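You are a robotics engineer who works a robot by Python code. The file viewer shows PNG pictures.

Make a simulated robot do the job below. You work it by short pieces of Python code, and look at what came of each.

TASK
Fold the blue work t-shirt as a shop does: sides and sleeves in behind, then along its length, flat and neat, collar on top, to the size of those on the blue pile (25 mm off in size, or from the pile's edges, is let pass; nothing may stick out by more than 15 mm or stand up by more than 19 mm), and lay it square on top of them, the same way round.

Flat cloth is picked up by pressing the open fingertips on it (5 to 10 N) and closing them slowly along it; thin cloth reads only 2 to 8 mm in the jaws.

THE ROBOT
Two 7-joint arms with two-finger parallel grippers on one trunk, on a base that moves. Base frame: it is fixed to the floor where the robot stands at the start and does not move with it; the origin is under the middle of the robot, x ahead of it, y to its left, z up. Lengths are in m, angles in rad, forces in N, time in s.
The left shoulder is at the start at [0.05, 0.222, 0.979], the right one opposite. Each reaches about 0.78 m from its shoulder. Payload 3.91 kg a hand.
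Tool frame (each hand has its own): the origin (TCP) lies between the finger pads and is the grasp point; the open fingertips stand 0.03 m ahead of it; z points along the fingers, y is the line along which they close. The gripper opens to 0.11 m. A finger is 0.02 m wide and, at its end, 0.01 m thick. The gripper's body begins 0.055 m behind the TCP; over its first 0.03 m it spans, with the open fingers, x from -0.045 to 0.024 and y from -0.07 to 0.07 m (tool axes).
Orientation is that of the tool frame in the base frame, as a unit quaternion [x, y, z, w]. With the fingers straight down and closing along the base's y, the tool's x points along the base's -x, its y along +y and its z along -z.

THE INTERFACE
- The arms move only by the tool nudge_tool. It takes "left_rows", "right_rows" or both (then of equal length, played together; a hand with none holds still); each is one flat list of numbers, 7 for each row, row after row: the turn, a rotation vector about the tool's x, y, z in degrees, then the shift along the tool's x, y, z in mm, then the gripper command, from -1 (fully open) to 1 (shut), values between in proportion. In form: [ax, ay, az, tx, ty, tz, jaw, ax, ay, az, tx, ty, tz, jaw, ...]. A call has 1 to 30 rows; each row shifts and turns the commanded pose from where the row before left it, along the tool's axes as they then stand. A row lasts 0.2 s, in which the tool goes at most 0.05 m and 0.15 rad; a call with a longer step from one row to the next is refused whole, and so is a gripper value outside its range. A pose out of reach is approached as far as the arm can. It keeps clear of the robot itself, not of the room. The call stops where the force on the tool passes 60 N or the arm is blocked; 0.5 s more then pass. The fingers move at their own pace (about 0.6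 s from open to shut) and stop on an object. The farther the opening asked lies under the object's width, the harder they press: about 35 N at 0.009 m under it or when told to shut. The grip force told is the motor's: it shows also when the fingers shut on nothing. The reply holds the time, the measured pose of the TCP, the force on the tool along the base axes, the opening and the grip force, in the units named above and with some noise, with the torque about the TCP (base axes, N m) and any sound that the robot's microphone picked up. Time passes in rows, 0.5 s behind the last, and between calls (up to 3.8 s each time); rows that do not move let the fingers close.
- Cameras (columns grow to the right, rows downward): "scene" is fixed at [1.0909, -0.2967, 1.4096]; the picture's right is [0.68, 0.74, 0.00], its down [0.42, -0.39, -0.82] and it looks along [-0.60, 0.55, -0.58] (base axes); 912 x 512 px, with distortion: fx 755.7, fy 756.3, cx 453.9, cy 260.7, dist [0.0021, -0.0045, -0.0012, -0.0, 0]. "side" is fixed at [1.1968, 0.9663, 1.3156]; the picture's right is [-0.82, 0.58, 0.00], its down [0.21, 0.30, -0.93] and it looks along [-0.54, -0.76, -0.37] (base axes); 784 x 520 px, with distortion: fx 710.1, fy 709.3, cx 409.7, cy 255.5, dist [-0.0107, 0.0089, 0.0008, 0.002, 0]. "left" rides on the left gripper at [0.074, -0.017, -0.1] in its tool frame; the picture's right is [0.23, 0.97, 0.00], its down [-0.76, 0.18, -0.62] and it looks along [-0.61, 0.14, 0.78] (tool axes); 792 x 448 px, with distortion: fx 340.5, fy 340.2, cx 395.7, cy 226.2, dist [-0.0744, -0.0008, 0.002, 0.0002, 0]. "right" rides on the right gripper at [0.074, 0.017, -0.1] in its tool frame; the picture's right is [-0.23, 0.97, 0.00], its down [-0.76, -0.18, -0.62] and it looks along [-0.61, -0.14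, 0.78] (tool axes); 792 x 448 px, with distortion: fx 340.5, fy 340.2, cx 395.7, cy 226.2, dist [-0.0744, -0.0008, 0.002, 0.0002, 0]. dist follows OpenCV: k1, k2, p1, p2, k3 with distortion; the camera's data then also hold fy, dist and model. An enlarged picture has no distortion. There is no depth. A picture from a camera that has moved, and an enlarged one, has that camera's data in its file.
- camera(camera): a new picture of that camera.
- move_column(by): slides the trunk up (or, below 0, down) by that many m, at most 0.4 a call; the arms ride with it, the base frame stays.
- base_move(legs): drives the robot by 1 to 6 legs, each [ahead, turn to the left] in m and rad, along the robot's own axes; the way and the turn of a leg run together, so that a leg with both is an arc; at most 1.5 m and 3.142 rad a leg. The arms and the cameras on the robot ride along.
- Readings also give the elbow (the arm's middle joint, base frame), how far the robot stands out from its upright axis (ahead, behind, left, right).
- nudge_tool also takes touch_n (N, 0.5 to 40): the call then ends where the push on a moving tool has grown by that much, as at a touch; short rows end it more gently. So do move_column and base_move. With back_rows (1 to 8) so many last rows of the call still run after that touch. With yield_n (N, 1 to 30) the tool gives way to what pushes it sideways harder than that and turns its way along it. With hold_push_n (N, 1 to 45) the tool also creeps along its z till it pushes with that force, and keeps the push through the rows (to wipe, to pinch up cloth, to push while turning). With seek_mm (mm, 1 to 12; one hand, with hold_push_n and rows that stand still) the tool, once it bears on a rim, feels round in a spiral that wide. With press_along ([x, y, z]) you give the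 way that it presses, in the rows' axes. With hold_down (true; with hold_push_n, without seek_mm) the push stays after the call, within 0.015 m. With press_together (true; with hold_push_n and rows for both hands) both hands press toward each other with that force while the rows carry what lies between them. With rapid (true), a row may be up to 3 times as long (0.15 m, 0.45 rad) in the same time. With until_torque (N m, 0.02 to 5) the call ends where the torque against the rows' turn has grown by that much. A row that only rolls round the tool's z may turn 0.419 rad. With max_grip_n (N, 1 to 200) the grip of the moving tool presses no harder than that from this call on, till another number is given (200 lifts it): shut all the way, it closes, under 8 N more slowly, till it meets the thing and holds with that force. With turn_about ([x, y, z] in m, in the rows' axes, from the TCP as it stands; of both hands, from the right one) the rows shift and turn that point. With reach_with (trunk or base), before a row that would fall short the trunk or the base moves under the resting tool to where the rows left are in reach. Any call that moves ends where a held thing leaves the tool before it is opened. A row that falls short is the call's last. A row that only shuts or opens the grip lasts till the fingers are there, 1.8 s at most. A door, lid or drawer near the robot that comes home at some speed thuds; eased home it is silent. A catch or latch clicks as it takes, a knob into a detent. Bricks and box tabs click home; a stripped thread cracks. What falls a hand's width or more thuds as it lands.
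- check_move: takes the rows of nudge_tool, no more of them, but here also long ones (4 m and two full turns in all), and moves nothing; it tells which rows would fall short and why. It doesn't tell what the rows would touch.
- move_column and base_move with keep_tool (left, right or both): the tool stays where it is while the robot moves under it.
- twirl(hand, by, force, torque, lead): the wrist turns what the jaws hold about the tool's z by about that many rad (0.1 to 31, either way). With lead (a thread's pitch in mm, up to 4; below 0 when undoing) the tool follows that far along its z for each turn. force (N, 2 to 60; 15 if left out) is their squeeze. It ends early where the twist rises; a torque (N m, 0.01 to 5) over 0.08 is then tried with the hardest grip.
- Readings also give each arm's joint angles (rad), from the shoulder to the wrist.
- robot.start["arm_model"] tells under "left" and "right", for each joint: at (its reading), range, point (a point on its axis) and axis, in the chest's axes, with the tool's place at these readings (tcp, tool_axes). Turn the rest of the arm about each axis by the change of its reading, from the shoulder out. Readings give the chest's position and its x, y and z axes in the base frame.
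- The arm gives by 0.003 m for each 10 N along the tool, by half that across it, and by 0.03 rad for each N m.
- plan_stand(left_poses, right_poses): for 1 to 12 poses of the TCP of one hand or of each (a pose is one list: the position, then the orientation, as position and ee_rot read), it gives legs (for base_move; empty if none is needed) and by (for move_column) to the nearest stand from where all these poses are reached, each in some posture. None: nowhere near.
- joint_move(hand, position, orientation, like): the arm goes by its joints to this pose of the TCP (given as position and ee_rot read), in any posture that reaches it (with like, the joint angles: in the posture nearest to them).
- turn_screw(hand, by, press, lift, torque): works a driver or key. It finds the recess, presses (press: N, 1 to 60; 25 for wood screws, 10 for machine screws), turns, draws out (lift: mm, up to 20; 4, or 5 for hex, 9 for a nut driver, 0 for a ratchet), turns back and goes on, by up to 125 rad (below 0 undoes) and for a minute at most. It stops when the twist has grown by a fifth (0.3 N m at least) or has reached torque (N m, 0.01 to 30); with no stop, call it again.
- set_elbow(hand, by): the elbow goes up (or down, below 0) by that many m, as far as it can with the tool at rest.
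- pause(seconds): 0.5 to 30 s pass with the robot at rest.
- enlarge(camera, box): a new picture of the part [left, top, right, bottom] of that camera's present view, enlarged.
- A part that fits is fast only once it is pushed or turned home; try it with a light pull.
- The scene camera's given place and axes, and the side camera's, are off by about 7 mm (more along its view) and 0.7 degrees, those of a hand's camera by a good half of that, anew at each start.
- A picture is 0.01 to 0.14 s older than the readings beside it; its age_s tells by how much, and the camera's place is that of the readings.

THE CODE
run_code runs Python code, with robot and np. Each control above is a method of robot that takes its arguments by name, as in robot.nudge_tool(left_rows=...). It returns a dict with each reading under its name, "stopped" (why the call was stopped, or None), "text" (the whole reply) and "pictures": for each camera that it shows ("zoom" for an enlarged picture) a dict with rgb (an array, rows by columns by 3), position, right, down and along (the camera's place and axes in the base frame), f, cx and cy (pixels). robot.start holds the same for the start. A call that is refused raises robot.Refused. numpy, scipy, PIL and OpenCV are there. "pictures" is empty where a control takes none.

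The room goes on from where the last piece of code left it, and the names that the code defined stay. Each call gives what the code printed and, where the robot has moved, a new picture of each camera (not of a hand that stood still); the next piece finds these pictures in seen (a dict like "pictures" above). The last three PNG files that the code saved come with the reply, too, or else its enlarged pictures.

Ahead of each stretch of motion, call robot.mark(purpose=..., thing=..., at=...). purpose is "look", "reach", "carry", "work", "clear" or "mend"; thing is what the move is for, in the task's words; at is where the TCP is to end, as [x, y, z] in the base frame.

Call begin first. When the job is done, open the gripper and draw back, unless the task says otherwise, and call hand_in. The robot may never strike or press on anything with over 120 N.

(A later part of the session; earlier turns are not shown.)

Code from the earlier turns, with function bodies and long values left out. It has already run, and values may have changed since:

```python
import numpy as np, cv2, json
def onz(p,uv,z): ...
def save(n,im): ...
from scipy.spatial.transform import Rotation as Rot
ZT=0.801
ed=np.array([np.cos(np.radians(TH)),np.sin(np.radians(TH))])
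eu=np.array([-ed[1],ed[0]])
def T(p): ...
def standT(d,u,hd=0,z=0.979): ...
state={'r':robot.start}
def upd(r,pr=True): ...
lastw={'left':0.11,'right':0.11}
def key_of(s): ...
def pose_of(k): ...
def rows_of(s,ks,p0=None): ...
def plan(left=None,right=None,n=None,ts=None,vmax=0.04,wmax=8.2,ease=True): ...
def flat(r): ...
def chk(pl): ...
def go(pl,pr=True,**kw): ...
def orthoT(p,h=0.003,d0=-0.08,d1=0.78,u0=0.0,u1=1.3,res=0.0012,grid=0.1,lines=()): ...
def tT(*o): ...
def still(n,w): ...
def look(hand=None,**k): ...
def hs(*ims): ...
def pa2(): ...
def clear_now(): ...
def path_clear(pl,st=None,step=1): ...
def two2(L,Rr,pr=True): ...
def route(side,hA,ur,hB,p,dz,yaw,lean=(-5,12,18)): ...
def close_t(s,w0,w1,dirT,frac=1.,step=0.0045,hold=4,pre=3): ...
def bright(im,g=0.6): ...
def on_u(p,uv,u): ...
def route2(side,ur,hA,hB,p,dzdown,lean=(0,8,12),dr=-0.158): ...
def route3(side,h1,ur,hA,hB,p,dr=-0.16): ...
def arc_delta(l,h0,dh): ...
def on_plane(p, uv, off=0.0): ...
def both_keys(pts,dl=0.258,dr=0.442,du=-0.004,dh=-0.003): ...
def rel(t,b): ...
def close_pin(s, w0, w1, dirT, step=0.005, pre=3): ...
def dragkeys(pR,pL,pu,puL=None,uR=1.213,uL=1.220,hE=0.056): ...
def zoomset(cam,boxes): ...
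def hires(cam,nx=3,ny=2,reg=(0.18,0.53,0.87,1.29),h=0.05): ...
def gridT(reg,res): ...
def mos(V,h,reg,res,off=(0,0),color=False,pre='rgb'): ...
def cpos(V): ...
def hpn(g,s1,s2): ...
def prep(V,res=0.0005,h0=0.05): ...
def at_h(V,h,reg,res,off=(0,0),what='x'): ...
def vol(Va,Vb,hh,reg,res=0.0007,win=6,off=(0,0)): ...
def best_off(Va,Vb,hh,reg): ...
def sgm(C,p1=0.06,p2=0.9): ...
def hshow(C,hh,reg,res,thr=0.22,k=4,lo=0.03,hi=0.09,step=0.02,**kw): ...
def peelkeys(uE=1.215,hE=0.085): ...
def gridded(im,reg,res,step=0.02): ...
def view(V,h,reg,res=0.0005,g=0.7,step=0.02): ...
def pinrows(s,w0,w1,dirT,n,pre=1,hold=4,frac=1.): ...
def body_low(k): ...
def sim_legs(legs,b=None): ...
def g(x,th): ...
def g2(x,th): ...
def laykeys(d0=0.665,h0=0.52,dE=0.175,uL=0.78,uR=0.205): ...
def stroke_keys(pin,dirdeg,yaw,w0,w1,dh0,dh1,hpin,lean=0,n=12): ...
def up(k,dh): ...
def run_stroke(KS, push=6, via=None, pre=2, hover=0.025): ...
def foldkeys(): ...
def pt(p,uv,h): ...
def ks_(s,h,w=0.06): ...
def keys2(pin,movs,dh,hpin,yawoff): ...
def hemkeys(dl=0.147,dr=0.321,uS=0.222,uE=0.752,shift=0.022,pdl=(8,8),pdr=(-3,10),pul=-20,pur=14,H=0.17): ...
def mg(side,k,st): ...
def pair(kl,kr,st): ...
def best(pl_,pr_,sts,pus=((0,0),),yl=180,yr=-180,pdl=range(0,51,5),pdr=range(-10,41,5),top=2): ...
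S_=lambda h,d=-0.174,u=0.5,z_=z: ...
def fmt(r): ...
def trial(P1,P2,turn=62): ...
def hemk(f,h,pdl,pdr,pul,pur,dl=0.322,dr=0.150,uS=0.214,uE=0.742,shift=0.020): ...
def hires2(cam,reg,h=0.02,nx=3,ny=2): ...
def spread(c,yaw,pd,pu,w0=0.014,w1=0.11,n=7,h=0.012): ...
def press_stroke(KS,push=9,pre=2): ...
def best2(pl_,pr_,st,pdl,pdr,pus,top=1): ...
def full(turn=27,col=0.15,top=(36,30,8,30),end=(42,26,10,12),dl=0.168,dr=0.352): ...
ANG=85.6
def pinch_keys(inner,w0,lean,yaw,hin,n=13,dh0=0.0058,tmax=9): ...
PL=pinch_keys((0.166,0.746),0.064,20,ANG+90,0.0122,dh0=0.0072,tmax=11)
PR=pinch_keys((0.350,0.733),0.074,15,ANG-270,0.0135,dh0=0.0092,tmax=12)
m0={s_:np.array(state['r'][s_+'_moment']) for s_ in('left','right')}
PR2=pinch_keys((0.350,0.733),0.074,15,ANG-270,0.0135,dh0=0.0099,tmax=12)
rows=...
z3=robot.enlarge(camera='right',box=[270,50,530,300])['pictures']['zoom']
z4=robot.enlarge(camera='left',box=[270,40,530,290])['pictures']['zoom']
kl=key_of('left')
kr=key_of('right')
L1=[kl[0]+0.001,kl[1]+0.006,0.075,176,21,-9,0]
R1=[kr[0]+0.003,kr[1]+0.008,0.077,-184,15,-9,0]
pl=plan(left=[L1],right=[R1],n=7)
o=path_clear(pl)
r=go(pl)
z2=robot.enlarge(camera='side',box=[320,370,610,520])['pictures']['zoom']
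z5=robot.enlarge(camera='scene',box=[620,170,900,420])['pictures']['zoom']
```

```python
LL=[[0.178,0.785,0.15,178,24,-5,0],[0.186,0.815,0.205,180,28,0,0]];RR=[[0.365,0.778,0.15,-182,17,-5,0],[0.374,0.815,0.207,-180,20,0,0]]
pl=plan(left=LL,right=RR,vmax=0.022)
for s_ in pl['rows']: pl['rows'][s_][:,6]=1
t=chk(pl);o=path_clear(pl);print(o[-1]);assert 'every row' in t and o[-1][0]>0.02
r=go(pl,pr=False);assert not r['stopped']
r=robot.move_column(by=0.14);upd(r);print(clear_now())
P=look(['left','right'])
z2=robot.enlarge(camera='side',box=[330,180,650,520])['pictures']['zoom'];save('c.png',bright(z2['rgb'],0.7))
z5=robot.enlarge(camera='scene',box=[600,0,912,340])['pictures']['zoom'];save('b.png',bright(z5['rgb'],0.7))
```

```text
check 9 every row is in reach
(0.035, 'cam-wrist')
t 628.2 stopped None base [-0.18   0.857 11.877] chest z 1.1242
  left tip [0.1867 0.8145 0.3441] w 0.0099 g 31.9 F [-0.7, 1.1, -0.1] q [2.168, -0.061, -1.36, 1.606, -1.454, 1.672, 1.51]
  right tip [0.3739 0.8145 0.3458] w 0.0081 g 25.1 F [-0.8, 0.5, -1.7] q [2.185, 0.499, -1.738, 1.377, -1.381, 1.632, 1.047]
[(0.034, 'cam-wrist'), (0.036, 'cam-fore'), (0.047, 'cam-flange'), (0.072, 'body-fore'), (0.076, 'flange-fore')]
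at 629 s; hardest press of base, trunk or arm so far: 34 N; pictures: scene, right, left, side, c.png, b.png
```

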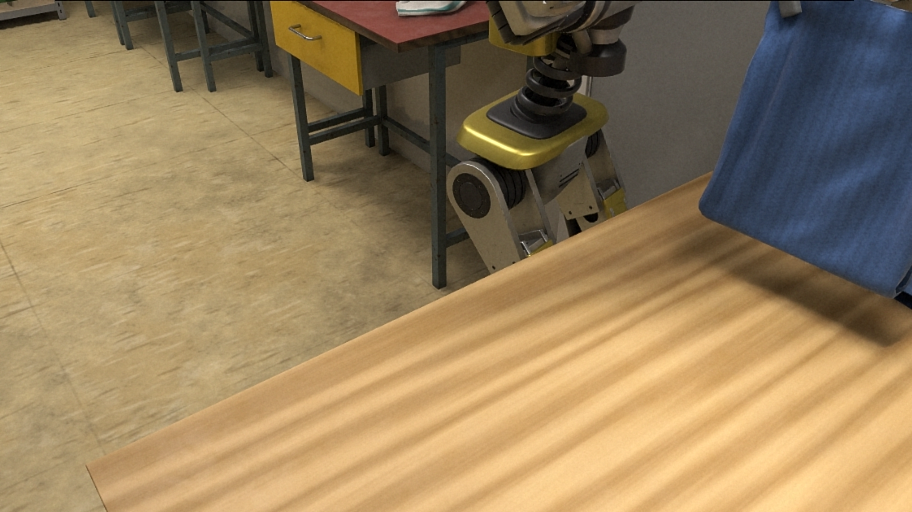

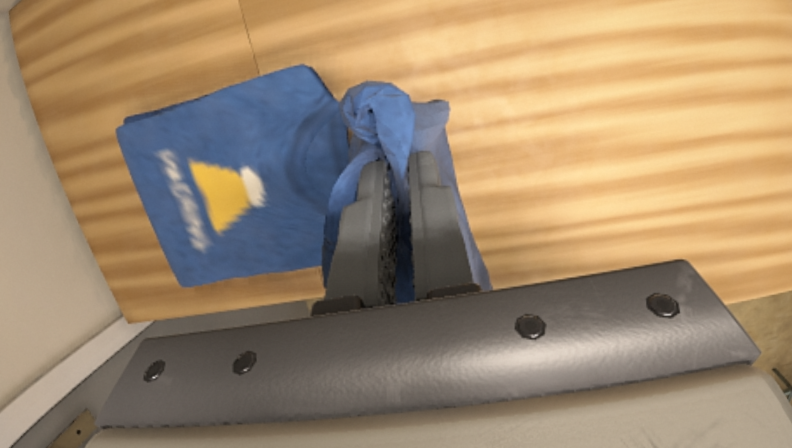

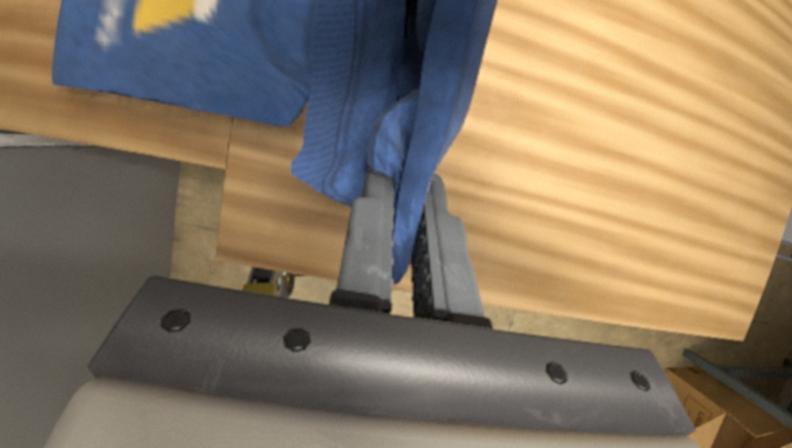

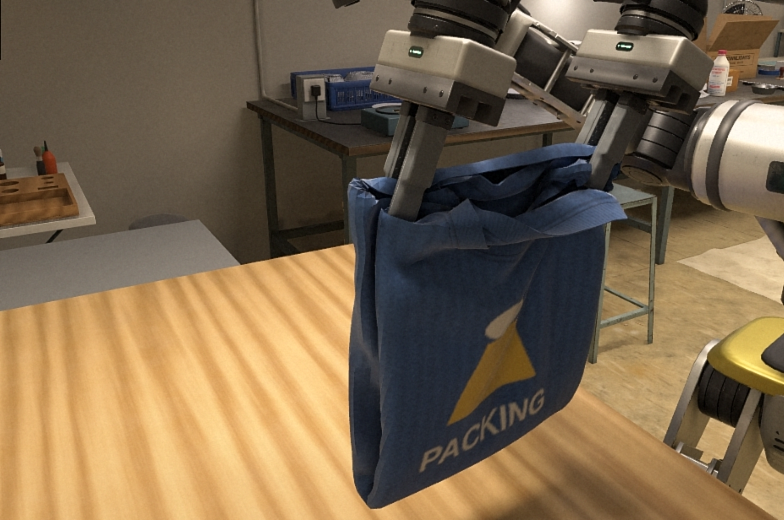

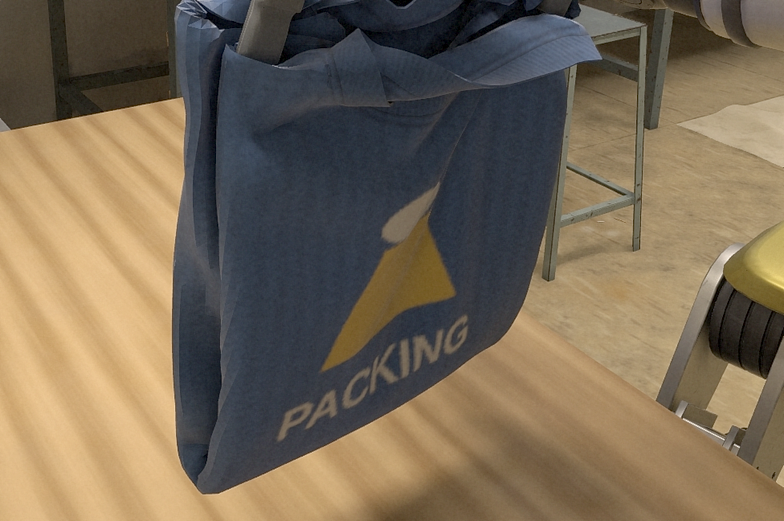

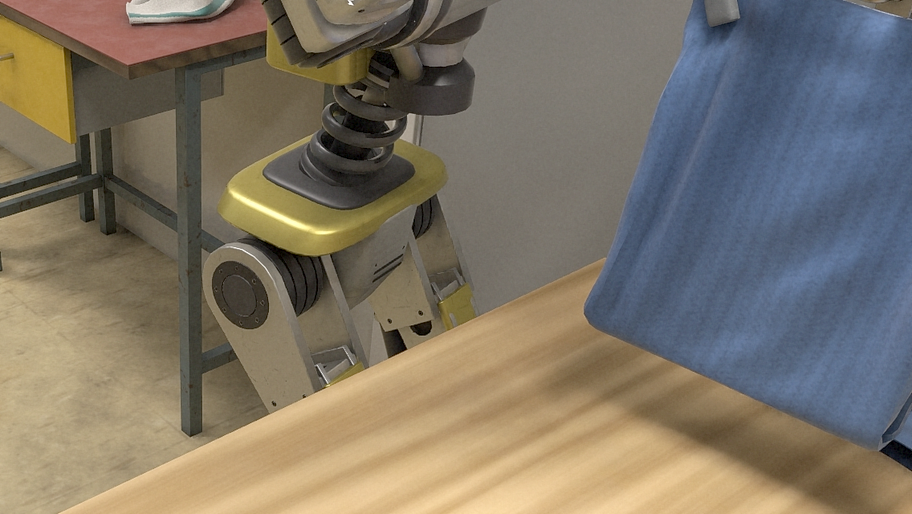

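```python
print('near',tT((z5,(592,328)),(z2,(503,338))))
print('far',tT((z5,(882,449)),(z2,(203,492))))
print('far top hem',onz(z2,(180,8),ZT+0.355).round(3), T(onz(z2,(180,8),ZT+0.355)).round(3))
print(key_of('left').round(3),key_of('right').round(3))
reg=(0.16,0.54,0.84,1.32)
save('a.png',hs(*[gridded(bright(orthoT(P[c],0.042,*reg,res=0.0008,grid=0),0.8),reg,0.0008,0.04) for c in['right','left']]))
```

```text
near (array([0.1477, 0.7735, 0.081 ]), [0.0052, 0.0052])
far (array([0.3948, 0.8029, 0.0789]), [0.0018, 0.0018])
far top hem [0.912 0.481 1.156] [0.378 0.752 0.355]
[  0.187   0.815   0.344 180.148  27.799  -0.028   0.   ] [   0.374    0.815    0.346 -179.666   20.302    0.104    0.   ]
at 629 s; hardest press of base, trunk or arm so far: 34 N; pictures: a.png
```

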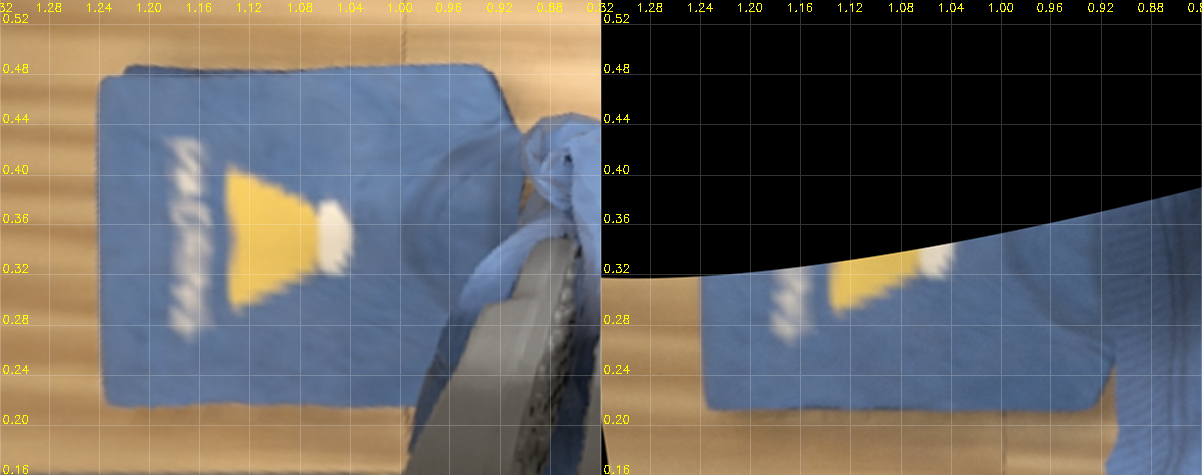

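```python
print('far corner by right cam',tT((P['right'],(447,104)),(z5,(882,449)),(z2,(203,492))))
for lg in [(-0.005,28),(-0.012,33),(-0.02,40)]:
    s=sim_legs([[lg[0],np.radians(lg[1])]]);bT=s[-1][:3];st=standT(*bT,1.124);print(lg,bT.round(3),s[:,3].min().round(4))
    print('  top  ',best2((0.255,1.28,0.32),(0.442,1.28,0.32),st,range(25,51,5),range(15,46,5),[(10,20),(15,30),(25,30),(20,35),(30,35),(20,40),(30,40)],top=2))
    print('  end  ',best2((0.255,0.985,0.06),(0.442,0.985,0.06),st,range(20,51,5),range(10,41,5),[(0,10),(10,10),(20,20),(-10,10)],top=2))
```

```text
far corner by right cam (array([0.397 , 0.7857, 0.0801]), [0.0157, 0.0091, 0.0139])
(-0.005, 28) [-0.184  0.855 39.877] 0.0128
  top   [(1.11, 35, 40, 20, 40, 0.038, 0.58, 0.549, 'cam-wrist'), (1.1, 40, 40, 20, 40, 0.046, 0.58, 0.549, 'cam-wrist')]
  end   [(1.19, 35, 25, 0, 10, 0.043, 0.35, 0.431, 'cam-wrist'), (1.18, 40, 25, 0, 10, 0.056, 0.38, 0.427, 'cam-wrist')]
(-0.012, 33) [-0.19   0.851 44.877] 0.0143
  top   [(1.13, 35, 30, 20, 40, 0.057, 0.61, 0.554, 'cam-wrist'), (1.12, 40, 30, 20, 40, 0.067, 0.67, 0.554, 'cam-wrist')]
  end   [(1.18, 35, 25, -10, 10, 0.057, 0.34, 0.45, 'cam-wrist'), (1.17, 45, 25, 0, 10, 0.068, 0.32, 0.429, 'cam-wrist')]
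(-0.02, 40) [-0.197  0.847 51.877] 0.0165
  top   [(1.14, 35, 30, 20, 35, 0.045, 0.39, 0.548, 'cam-wrist'), (1.14, 35, 25, 20, 40, 0.069, 0.39, 0.546, 'cam-wrist')]
  end   [(1.14, 50, 25, -10, 10, 0.092, 0.3, 0.446, 'cam-wrist'), (1.13, 50, 30, -10, 10, 0.075, 0.3, 0.446, 'cam-wrist')]
at 629 s; hardest press of base, trunk or arm so far: 34 N; pictures: none, as the robot has not moved
```

```python
print('right cam corner at h .08',T(onz(P['right'],(447,104),ZT+0.08)).round(3),'at .10',T(onz(P['right'],(447,104),ZT+0.10)).round(3))
lg=[[-0.012,float(np.radians(33))]];bT=tuple(sim_legs(lg)[-1][:3])
TL=[0.255,1.275,0.338,180,36,26,0];TR=[0.442,1.262,0.338,-180,31,37,0]
a,b=two2([('goto',bT),('arm',[TL])],[('goto',bT),('arm',[TR])])
for r_ in(a,b):
    els=[T(Rot.from_euler('z',st[2]).as_matrix()@e+np.array([st[0],st[1],st[3]])) for e,st in zip(r_['el'],r_['ss'])];print(np.round(els[0],2),np.round(els[-1],2),np.max(els,0).round(2))
assert a['ok'] and b['ok']
r=robot.base_move(legs=lg);upd(r);print(key_of('left').round(3),key_of('right').round(3),clear_now()[0])
pl=plan(left=[TL],right=[TR],vmax=0.022)
for s_ in pl['rows']: pl['rows'][s_][:,6]=1
t=chk(pl);o=path_clear(pl);print(o);print([round(float(np.linalg.norm(x[:3]-y[:3])),3) for x,y in zip(pl['keys']['left'],pl['keys']['right'])])
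```

```text
right cam corner at h .08 [0.401 0.771 0.08 ] at .10 [0.401 0.772 0.1  ]
   L 0.51 [0.43 0.37j2] [0.49 0.58j2]
   R 0.67 [0.48 0.53j3] [0.55 0.71j2]
   clr 0.034cam-wrist 0.047cam-wrist
[-0.14  1.17  0.54] [-0.15  1.25  0.46] [-0.14  1.26  0.54]
[0.22 0.79 0.52] [0.24 0.87 0.43] [0.25 0.87 0.52]
t 630.9 stopped None base [-0.196  0.853 44.765] chest z 1.1242
  left tip [0.1406 1.0157 0.3451] w 0.0099 g 31.3 F [-2.5, 0.1, -0.4] q [2.169, -0.063, -1.36, 1.604, -1.452, 1.674, 1.506]
  right tip [0.298  1.1172 0.3465] w 0.0077 g 24.7 F [-0.5, -0.3, -2.0] q [2.187, 0.499, -1.738, 1.377, -1.381, 1.634, 1.049]
[  0.141   1.016   0.345 212.759  23.394  15.21    0.   ] [   0.298    1.117    0.346 -146.919   16.996   11.067    0.   ] (0.034, 'cam-wrist')
check 17 every row is in reach
('margins', 0.42, 0.59, 'D', np.float64(0.499), np.float64(0.554), [0.031, 0.028, 0.024, 0.021, 0.018, 0.016, 0.015, 0.016, 0.017, 0.02, 0.023, 0.027, 0.032, 0.036, 0.04, 0.044, 0.047], (0.015, 'cam-wrist'))
[0.186, 0.185, 0.183, 0.182, 0.18, 0.179, 0.178, 0.178, 0.178, 0.178, 0.179, 0.18, 0.182, 0.183, 0.185, 0.186, 0.187]
at 631 s; hardest press of base, trunk or arm so far: 34 N; pictures: scene, right, left, side
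```

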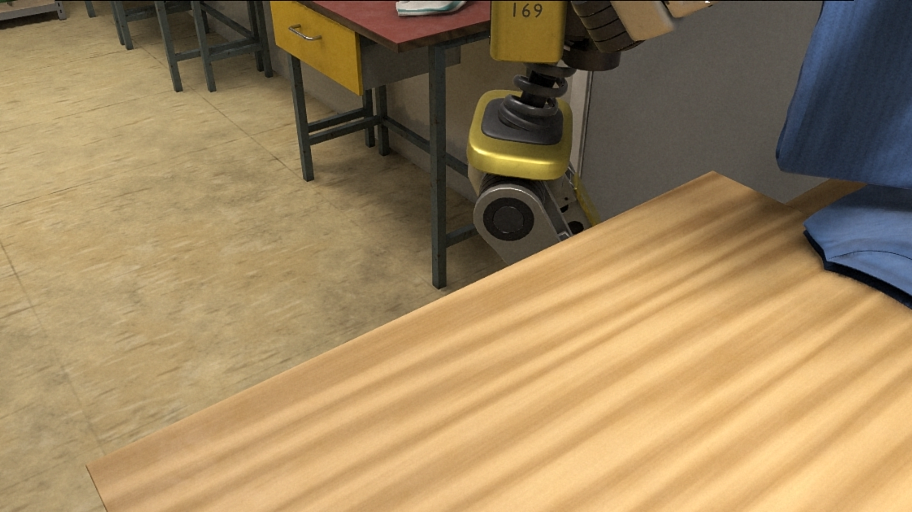

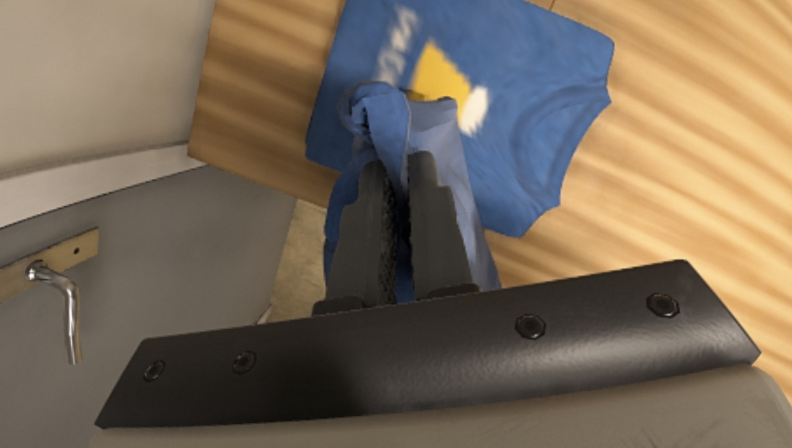

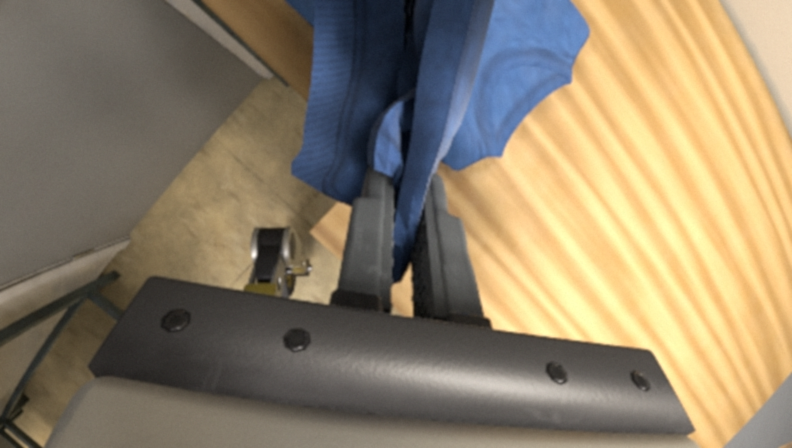

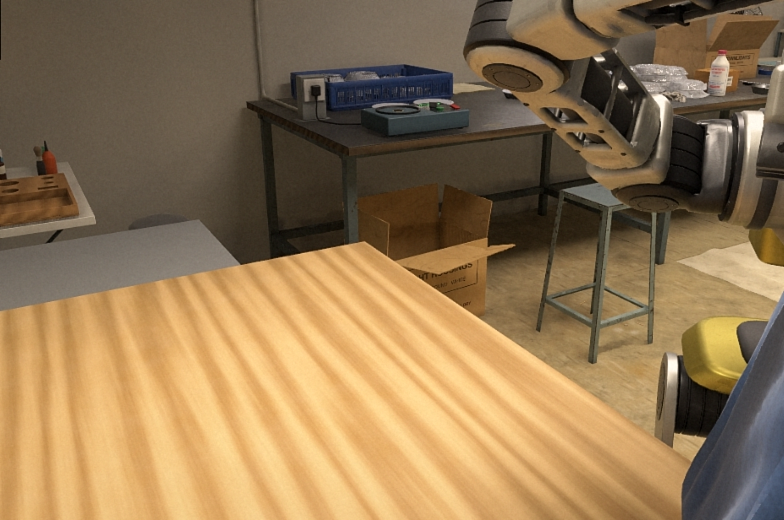

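```python
kl=key_of('left');kr=key_of('right')
cm=np.array([0.295,1.175]);an=np.radians(14);hv=0.094*np.array([np.cos(an),np.sin(an)])
ML=[*(cm-hv),0.345,195,32,20,0];MR=[*(cm+hv),0.346,-165,23,25,0]
pl=plan(left=[ML,TL],right=[MR,TR],vmax=0.02)
for s_ in pl['rows']: pl['rows'][s_][:,6]=1
t=chk(pl);o=path_clear(pl);print(o);print([round(float(np.linalg.norm(x[:3]-y[:3])),3) for x,y in zip(pl['keys']['left'],pl['keys']['right'])])
assert 'every row' in t and o[-1][0]>0.024
r=go(pl);print(clear_now())
P=look(['left','right'])
save('a.png',bright(P['right']['rgb'],0.7));save('b.png',bright(P['left']['rgb'],0.7))
```

```text
check 18 every row is in reach
('margins', 0.43, 0.59, 'D', np.float64(0.499), np.float64(0.554), [0.033, 0.032, 0.032, 0.032, 0.032, 0.033, 0.033, 0.034, 0.035, 0.036, 0.037, 0.039, 0.041, 0.042, 0.044, 0.045, 0.046, 0.047], (0.032, 'cam-wrist'))
[0.187, 0.187, 0.187, 0.188, 0.188, 0.188, 0.188, 0.188, 0.188, 0.188, 0.188, 0.188, 0.188, 0.188, 0.188, 0.188, 0.188, 0.187]
t 636.8 stopped None base [-0.196  0.853 44.879] chest z 1.1242
  left tip [0.2537 1.2757 0.3378] w 0.0096 g 30.3 F [-1.4, -1.6, 0.5] q [1.974, 0.175, -1.585, 1.262, -1.845, 1.297, 0.37]
  right tip [0.4416 1.2626 0.3379] w 0.0074 g 23.5 F [0.2, 0.7, -1.3] q [1.927, 0.307, -1.723, 0.82, -1.66, 1.005, 1.37]
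[(0.048, 'cam-wrist'), (0.061, 'cam-fore'), (0.063, 'cam-flange'), (0.083, 'cam-body'), (0.089, 'flange-wrist')]
at 637 s; hardest press of base, trunk or arm so far: 34 N; pictures: scene, right, left, side, a.png, b.png
```

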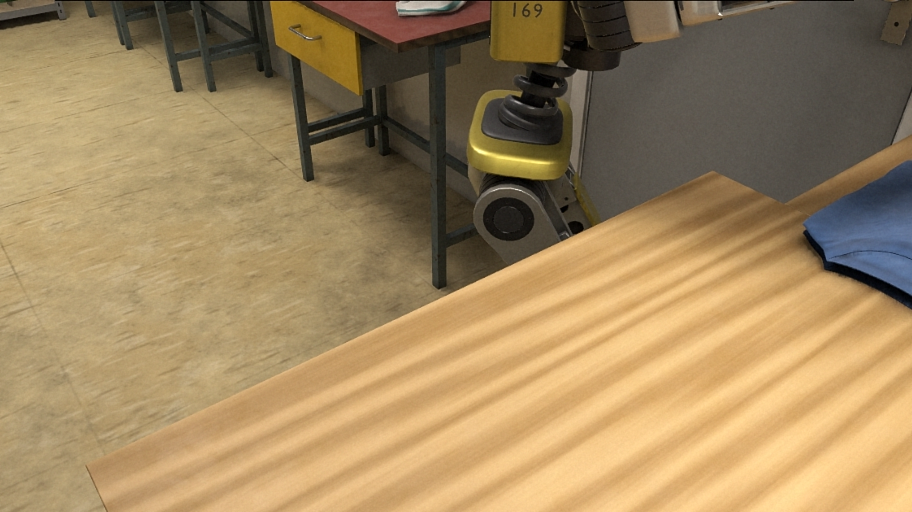

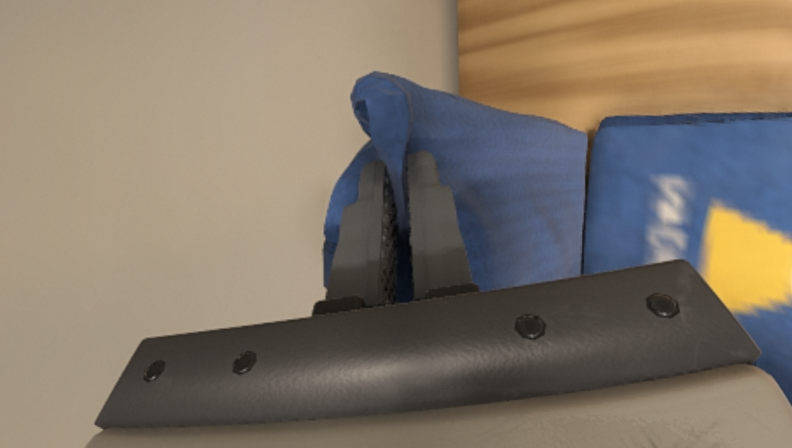

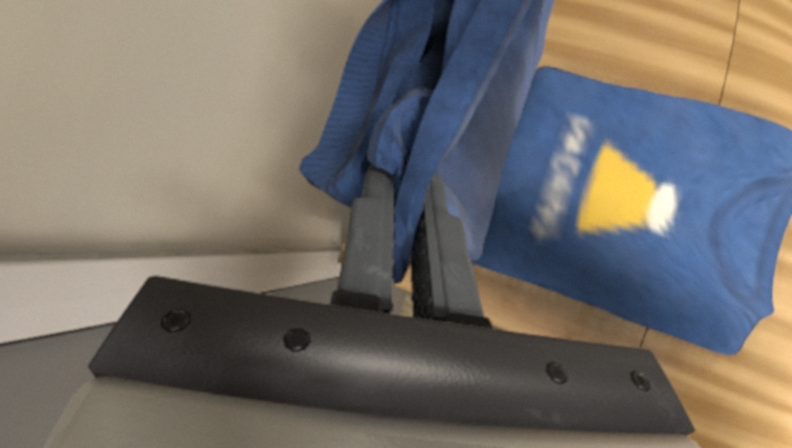

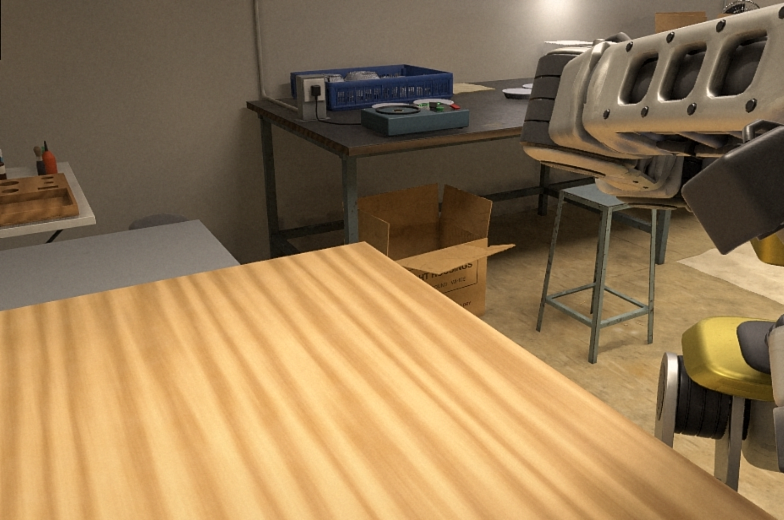

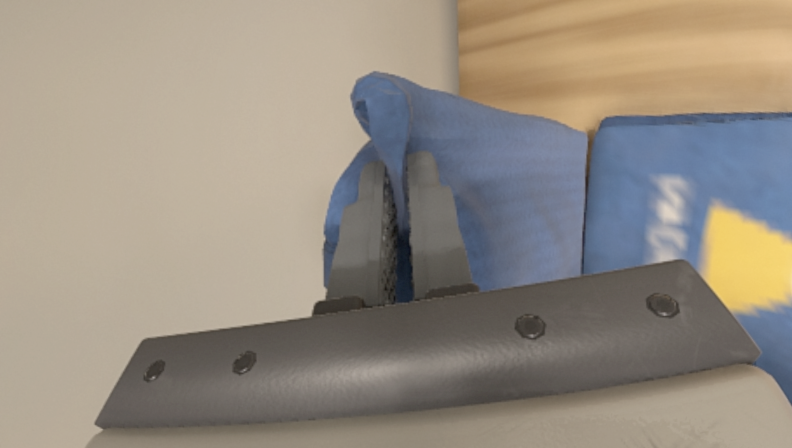

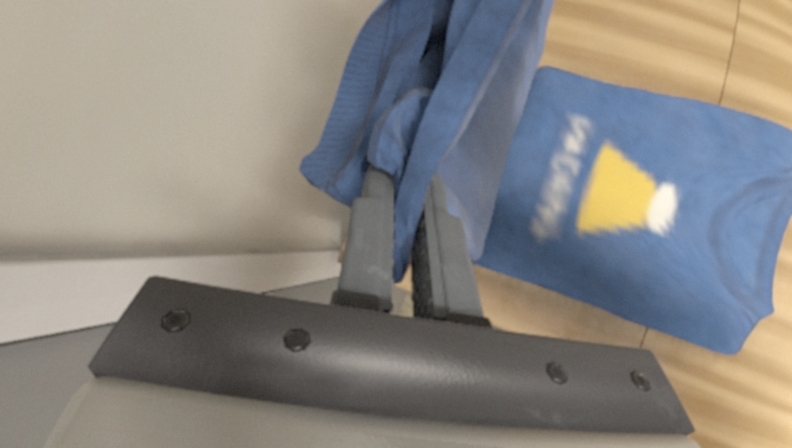

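```python
z3=robot.enlarge(camera='right',box=[500,80,680,280])['pictures']['zoom'];z4=robot.enlarge(camera='left',box=[420,40,620,290])['pictures']['zoom']
save('a.png',bright(z3['rgb'],0.7));save('b.png',bright(z4['rgb'],0.7))
for h in(0.07,0.08):
    print(h,'far corner',pt(P['right'],(587,132),h),'mid',pt(P['right'],(582,270),h),'near corner',pt(P['left'],(476,258),h),'mid',pt(P['left'],(500,175),h))
print('pile',pt(P['right'],(600,119),0.042),pt(P['right'],(589,165),0.042),pt(P['left'],(541,68),0.042),pt(P['left'],(476,263),0.042),pt(P['left'],(735,353),0.042))
print(T(P['right']['position']),T(P['left']['position']))
```

```text
0.07 far corner [0.4742 1.2467 0.07  ] mid [0.3322 1.2446 0.07  ] near corner [0.219  1.2409 0.07  ] mid [0.3204 1.2455 0.07  ]
0.08 far corner [0.4734 1.2445 0.08  ] mid [0.3352 1.2424 0.08  ] near corner [0.2194 1.2406 0.08  ] mid [0.3184 1.2451 0.08  ]
pile [0.4889 1.2406 0.042 ] [0.4413 1.2496 0.042 ] [0.4723 1.2396 0.042 ] [0.2118 1.2397 0.042 ] [0.2136 0.9342 0.042 ]
[0.44530324 1.16254559 0.4497    ] [0.23725987 1.22875047 0.48      ]
at 637 s; hardest press of base, trunk or arm so far: 34 N; pictures: a.png, b.png
```

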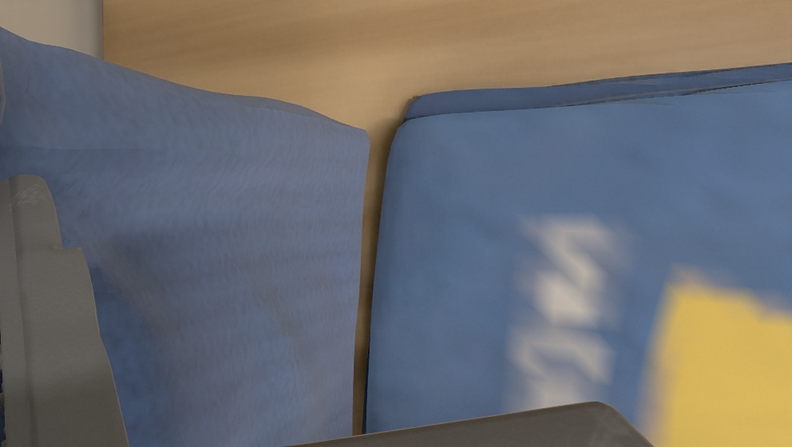

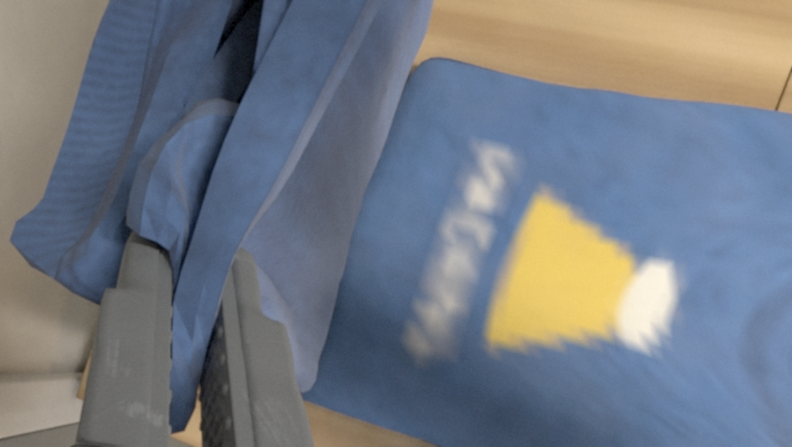

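```python
dl,dr=0.254,0.442
LL=[[dl,1.277,0.302,180,36,26,0],[dl,1.228,0.277,180,37,20,0],[dl,1.162,0.232,180,37,12,0],[dl,1.088,0.16,180,37,4,0],[dl,1.012,0.078,180,37,-4,0]]
RR=[[dr,1.266,0.302,-180,31,37,0],[dr,1.221,0.277,-180,30,32,0],[dr,1.158,0.232,-180,28,25,0],[dr,1.087,0.16,-180,26,17,0],[dr,1.012,0.078,-180,24,10,0]]
pl=plan(left=LL,right=RR,ts=[0,0.16,0.33,0.52,0.75,1],n=28)
for s_ in pl['rows']: pl['rows'][s_][:,6]=1
t=chk(pl);o=path_clear(pl);print(o);assert 'every row' in t and o[-1][0]>0.024
r=go(pl);print(clear_now())
P=look(['left','right'])
reg=(0.16,0.54,0.86,1.32)
save('a.png',hs(*[gridded(bright(orthoT(P[c],0.05,*reg,res=0.0008,grid=0),0.8),reg,0.0008,0.04) for c in['right','left']]))
```

```text
check 28 every row is in reach
('margins', 0.35, 0.73, 'D', np.float64(0.497), np.float64(0.553), [0.047, 0.047, 0.046, 0.046, 0.046, 0.046, 0.046, 0.047, 0.047, 0.048, 0.048, 0.049, 0.049, 0.05, 0.051, 0.051, 0.051, 0.051, 0.052, 0.052, 0.053, 0.053, 0.054, 0.055, 0.055, 0.056, 0.057, 0.057], (0.046, 'cam-wrist'))
t 643.5 stopped None base [-0.196  0.853 44.879] chest z 1.1244
  left tip [0.2557 1.0114 0.0796] w 0.0096 g 30.1 F [-0.8, 1.2, -0.2] q [1.491, -0.056, -1.717, 1.566, -2.171, 0.983, 1.047]
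  right tip [0.4424 1.0113 0.0789] w 0.0074 g 23.1 F [-0.3, 0.8, -1.4] q [1.806, 0.918, -2.059, 1.616, -1.881, 1.063, 1.6]
[(0.056, 'cam-wrist'), (0.069, 'cam-fore'), (0.072, 'cam-flange'), (0.096, 'cam-body'), (0.109, 'flange-wrist')]
at 644 s; hardest press of base, trunk or arm so far: 34 N; pictures: scene, right, left, side, a.png
```

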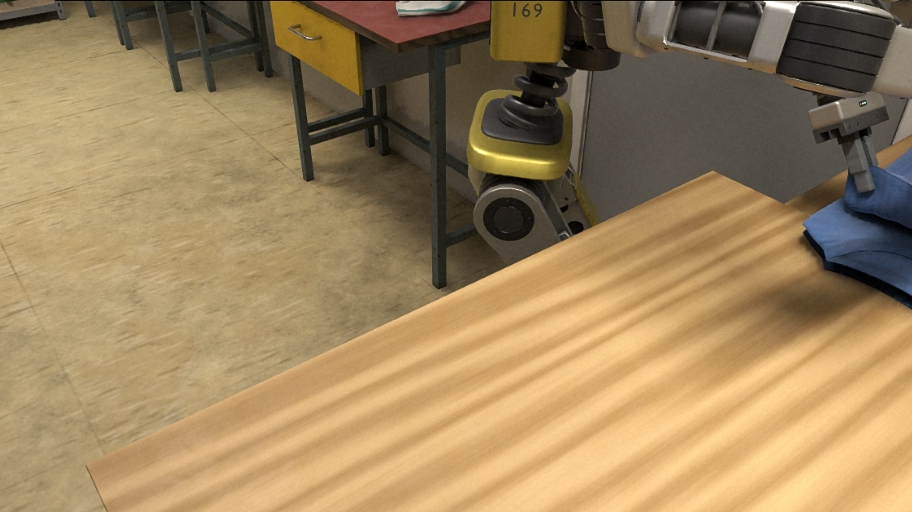

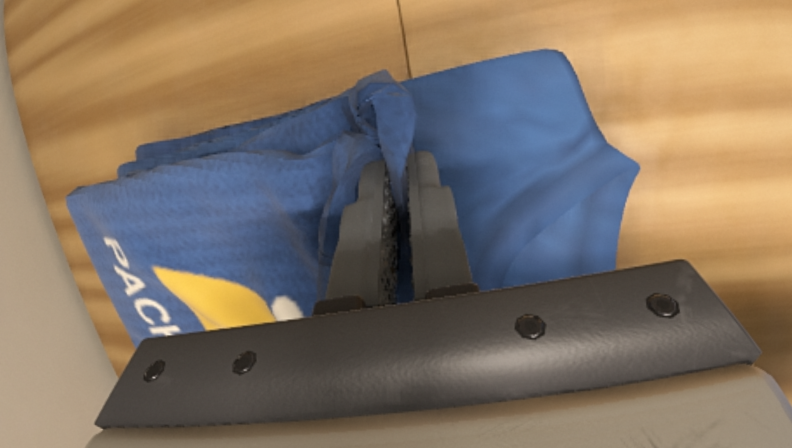

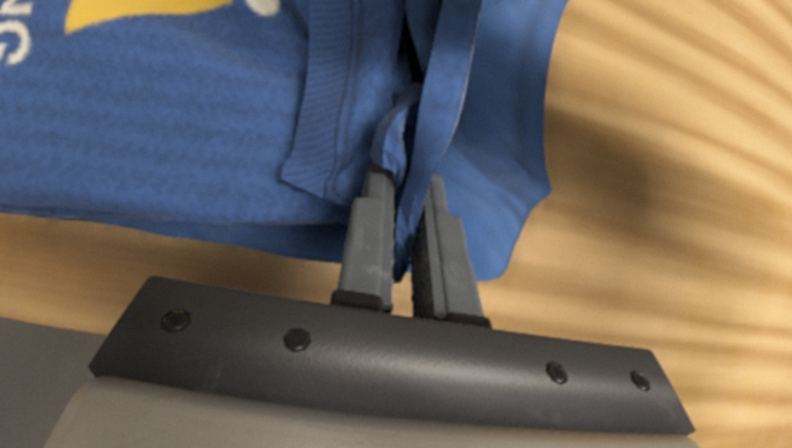

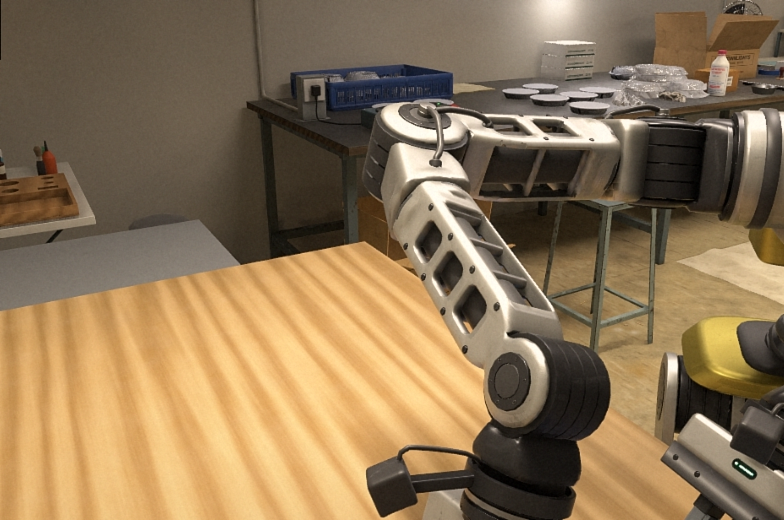

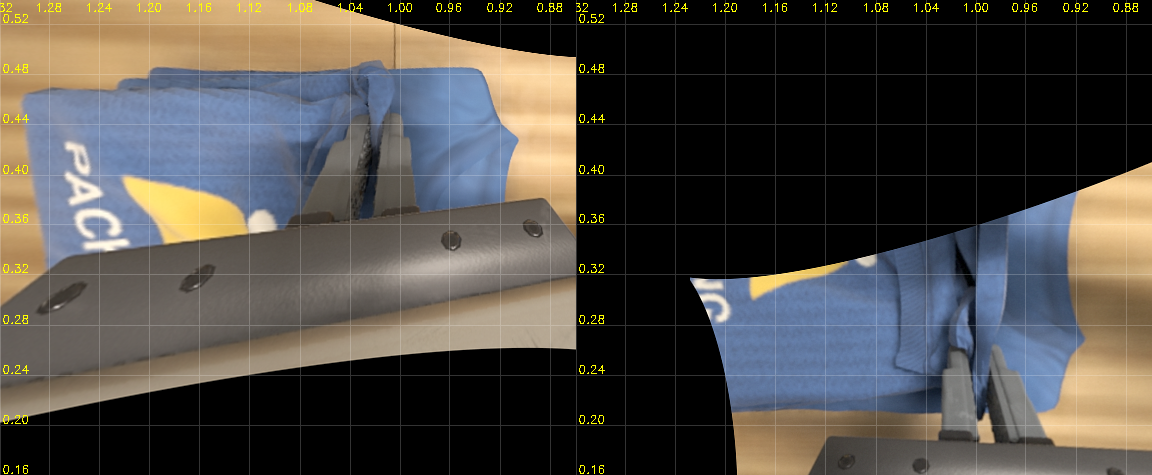

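```python
LL=[[dl+0.001,0.990,0.066,180,36,-4,0]];RR=[[dr+0.002,0.987,0.067,-180,22,8,0]]
pl=plan(left=LL,right=RR,n=6)
for s_ in pl['rows']: pl['rows'][s_][:,6]=1
r=go(pl)
P=look(['left','right'])
reg=(0.16,0.54,0.86,1.32)
save('a.png',hs(*[gridded(bright(orthoT(P[c],0.062,*reg,res=0.0008,grid=0),0.8),reg,0.0008,0.04) for c in['right','left']]))
z3=robot.enlarge(camera='right',box=[40,110,280,300])['pictures']['zoom'];save('b.png',bright(z3['rgb'],0.6))
```

```text
t 645.9 stopped None base [-0.196  0.853 44.879] chest z 1.1245
  left tip [0.2548 0.99   0.0666] w 0.0099 g 31.1 F [-1.1, 3.1, 5.4] q [1.466, -0.117, -1.733, 1.534, -2.189, 1.004, 1.077]
  right tip [0.4441 0.987  0.068 ] w 0.0077 g 23.4 F [-0.4, 2.2, 1.2] q [1.798, 0.965, -2.066, 1.621, -1.85, 1.077, 1.548]
at 646 s; hardest press of base, trunk or arm so far: 34 N; pictures: scene, right, left, side, a.png, b.png
```

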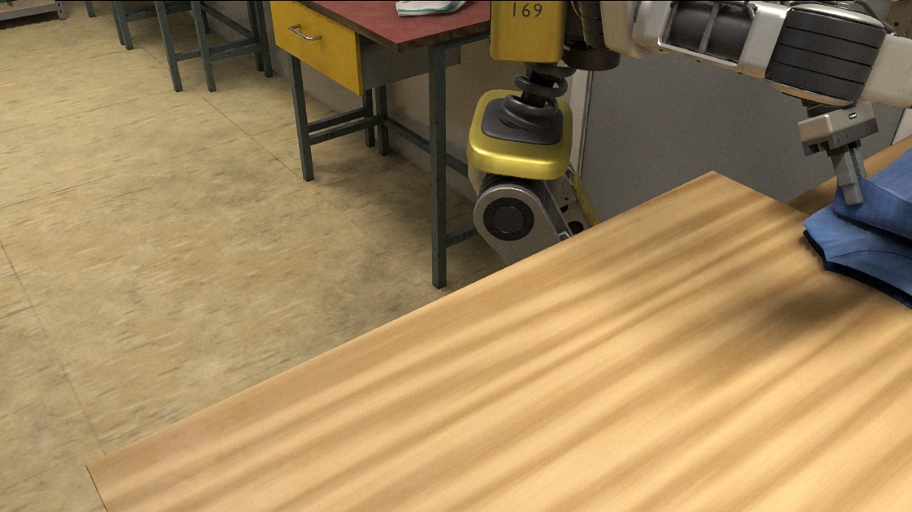

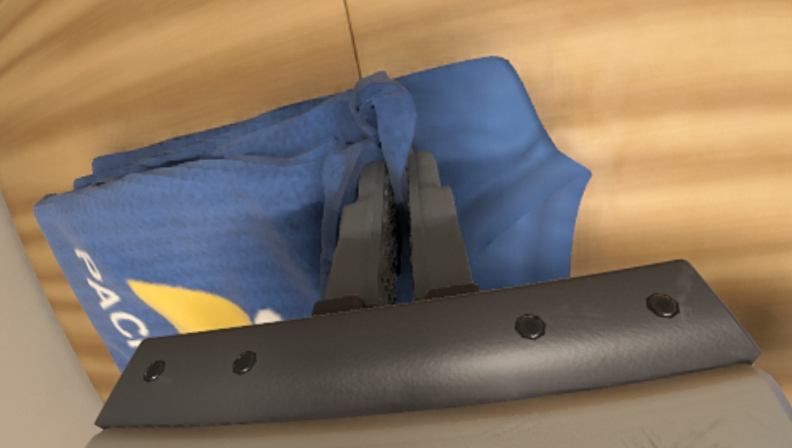

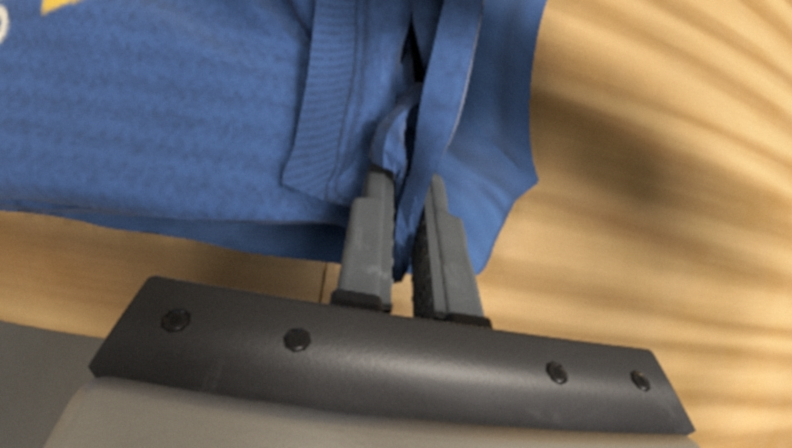

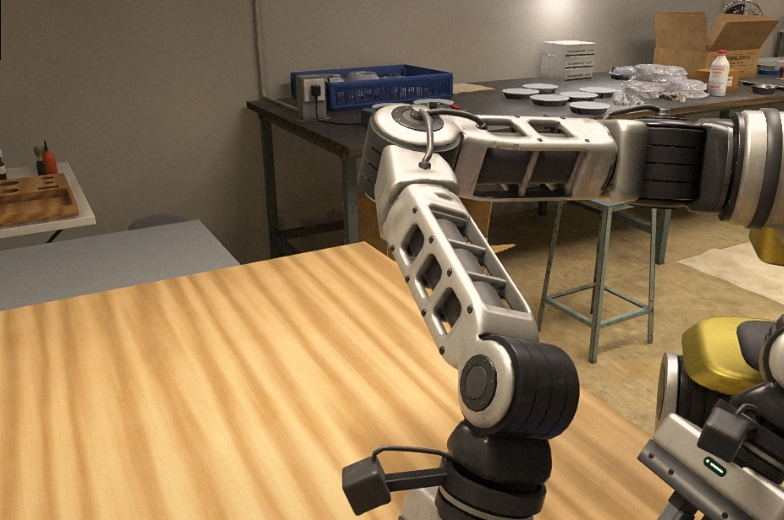

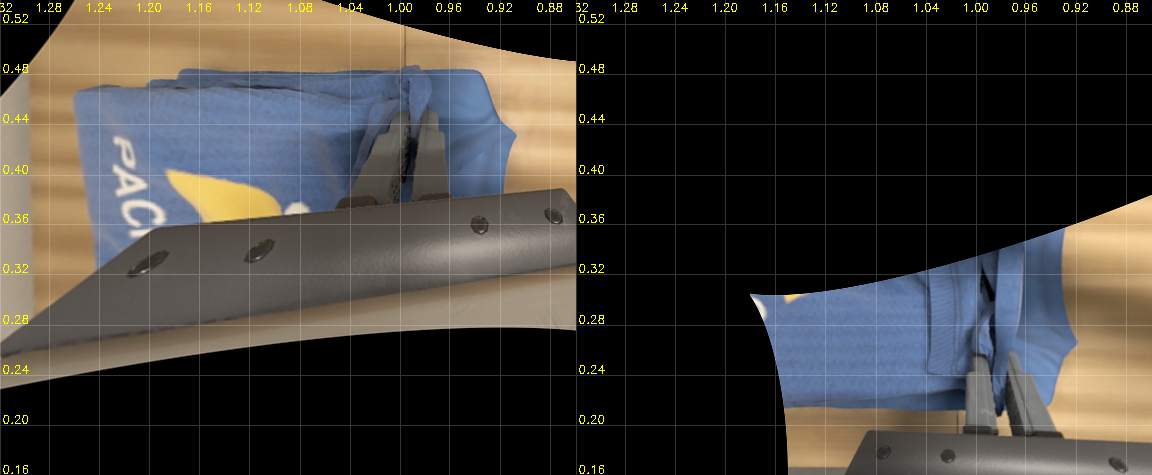

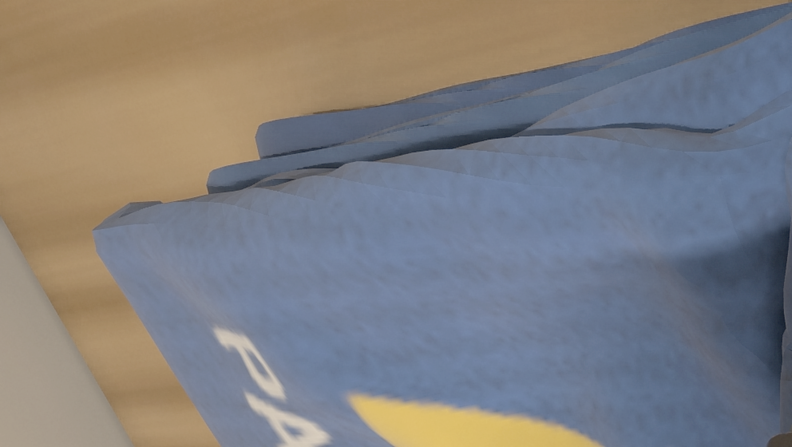

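```python
kl=key_of('left');kr=key_of('right')
def rel_keys(k,pd2,pu2):
    k=np.array(k);return [[k[0],k[1]-0.012,k[2]+0.003,k[3],k[4],k[5],0.03],[k[0],k[1]-0.036,k[2]+0.008,k[3],k[4],k[5],0.06],[k[0]-0.01,k[1]-0.046,k[2]+0.06,k[3],pd2,pu2,0.065],[k[0]-0.02,k[1]-0.03,k[2]+0.11,k[3],pd2,pu2,0.065]]
pl=plan(left=rel_keys(kl,36,-8),right=rel_keys(kr,20,10),ts=[0,0.2,0.45,0.75,1],n=13)
t=chk(pl);o=path_clear(pl);print(o);assert 'every row' in t and o[-1][0]>0.024
robot.mark(purpose='clear',thing='collar end of the blue t-shirt on the pile',at=[float(x) for x in pose_of(rel_keys(kl,36,-8)[-1])[0]])
r=go(pl)
P=look(['left','right'])
save('a.png',bright(P['right']['rgb'],0.7));save('b.png',bright(P['left']['rgb'],0.7))
z5=robot.enlarge(camera='scene',box=[770,130,912,320])['pictures']['zoom'];save('c.png',bright(z5['rgb'],0.6))
```

```text
check 13 every row is in reach
('margins', 0.2, 0.66, 'D', np.float64(0.455), np.float64(0.432), [0.062, 0.062, 0.062, 0.062, 0.062, 0.062, 0.065, 0.072, 0.076, 0.076, 0.076, 0.076, 0.076], (0.062, 'cam-wrist'))
t 649.4 stopped None base [-0.196  0.853 44.879] chest z 1.1245
  left tip [0.2347 0.96   0.176 ] w 0.0639 g 0.1 F [-0.8, 0.2, -0.5] q [1.623, -0.099, -1.524, 1.658, -1.983, 1.152, 1.068]
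  right tip [0.4244 0.9574 0.1778] w 0.066 g 0.0 F [0.4, 0.2, -1.3] q [2.04, 1.108, -1.981, 1.754, -1.684, 1.325, 1.428]
at 649 s; hardest press of base, trunk or arm so far: 34 N; pictures: scene, right, left, side, a.png, b.png, c.png
```

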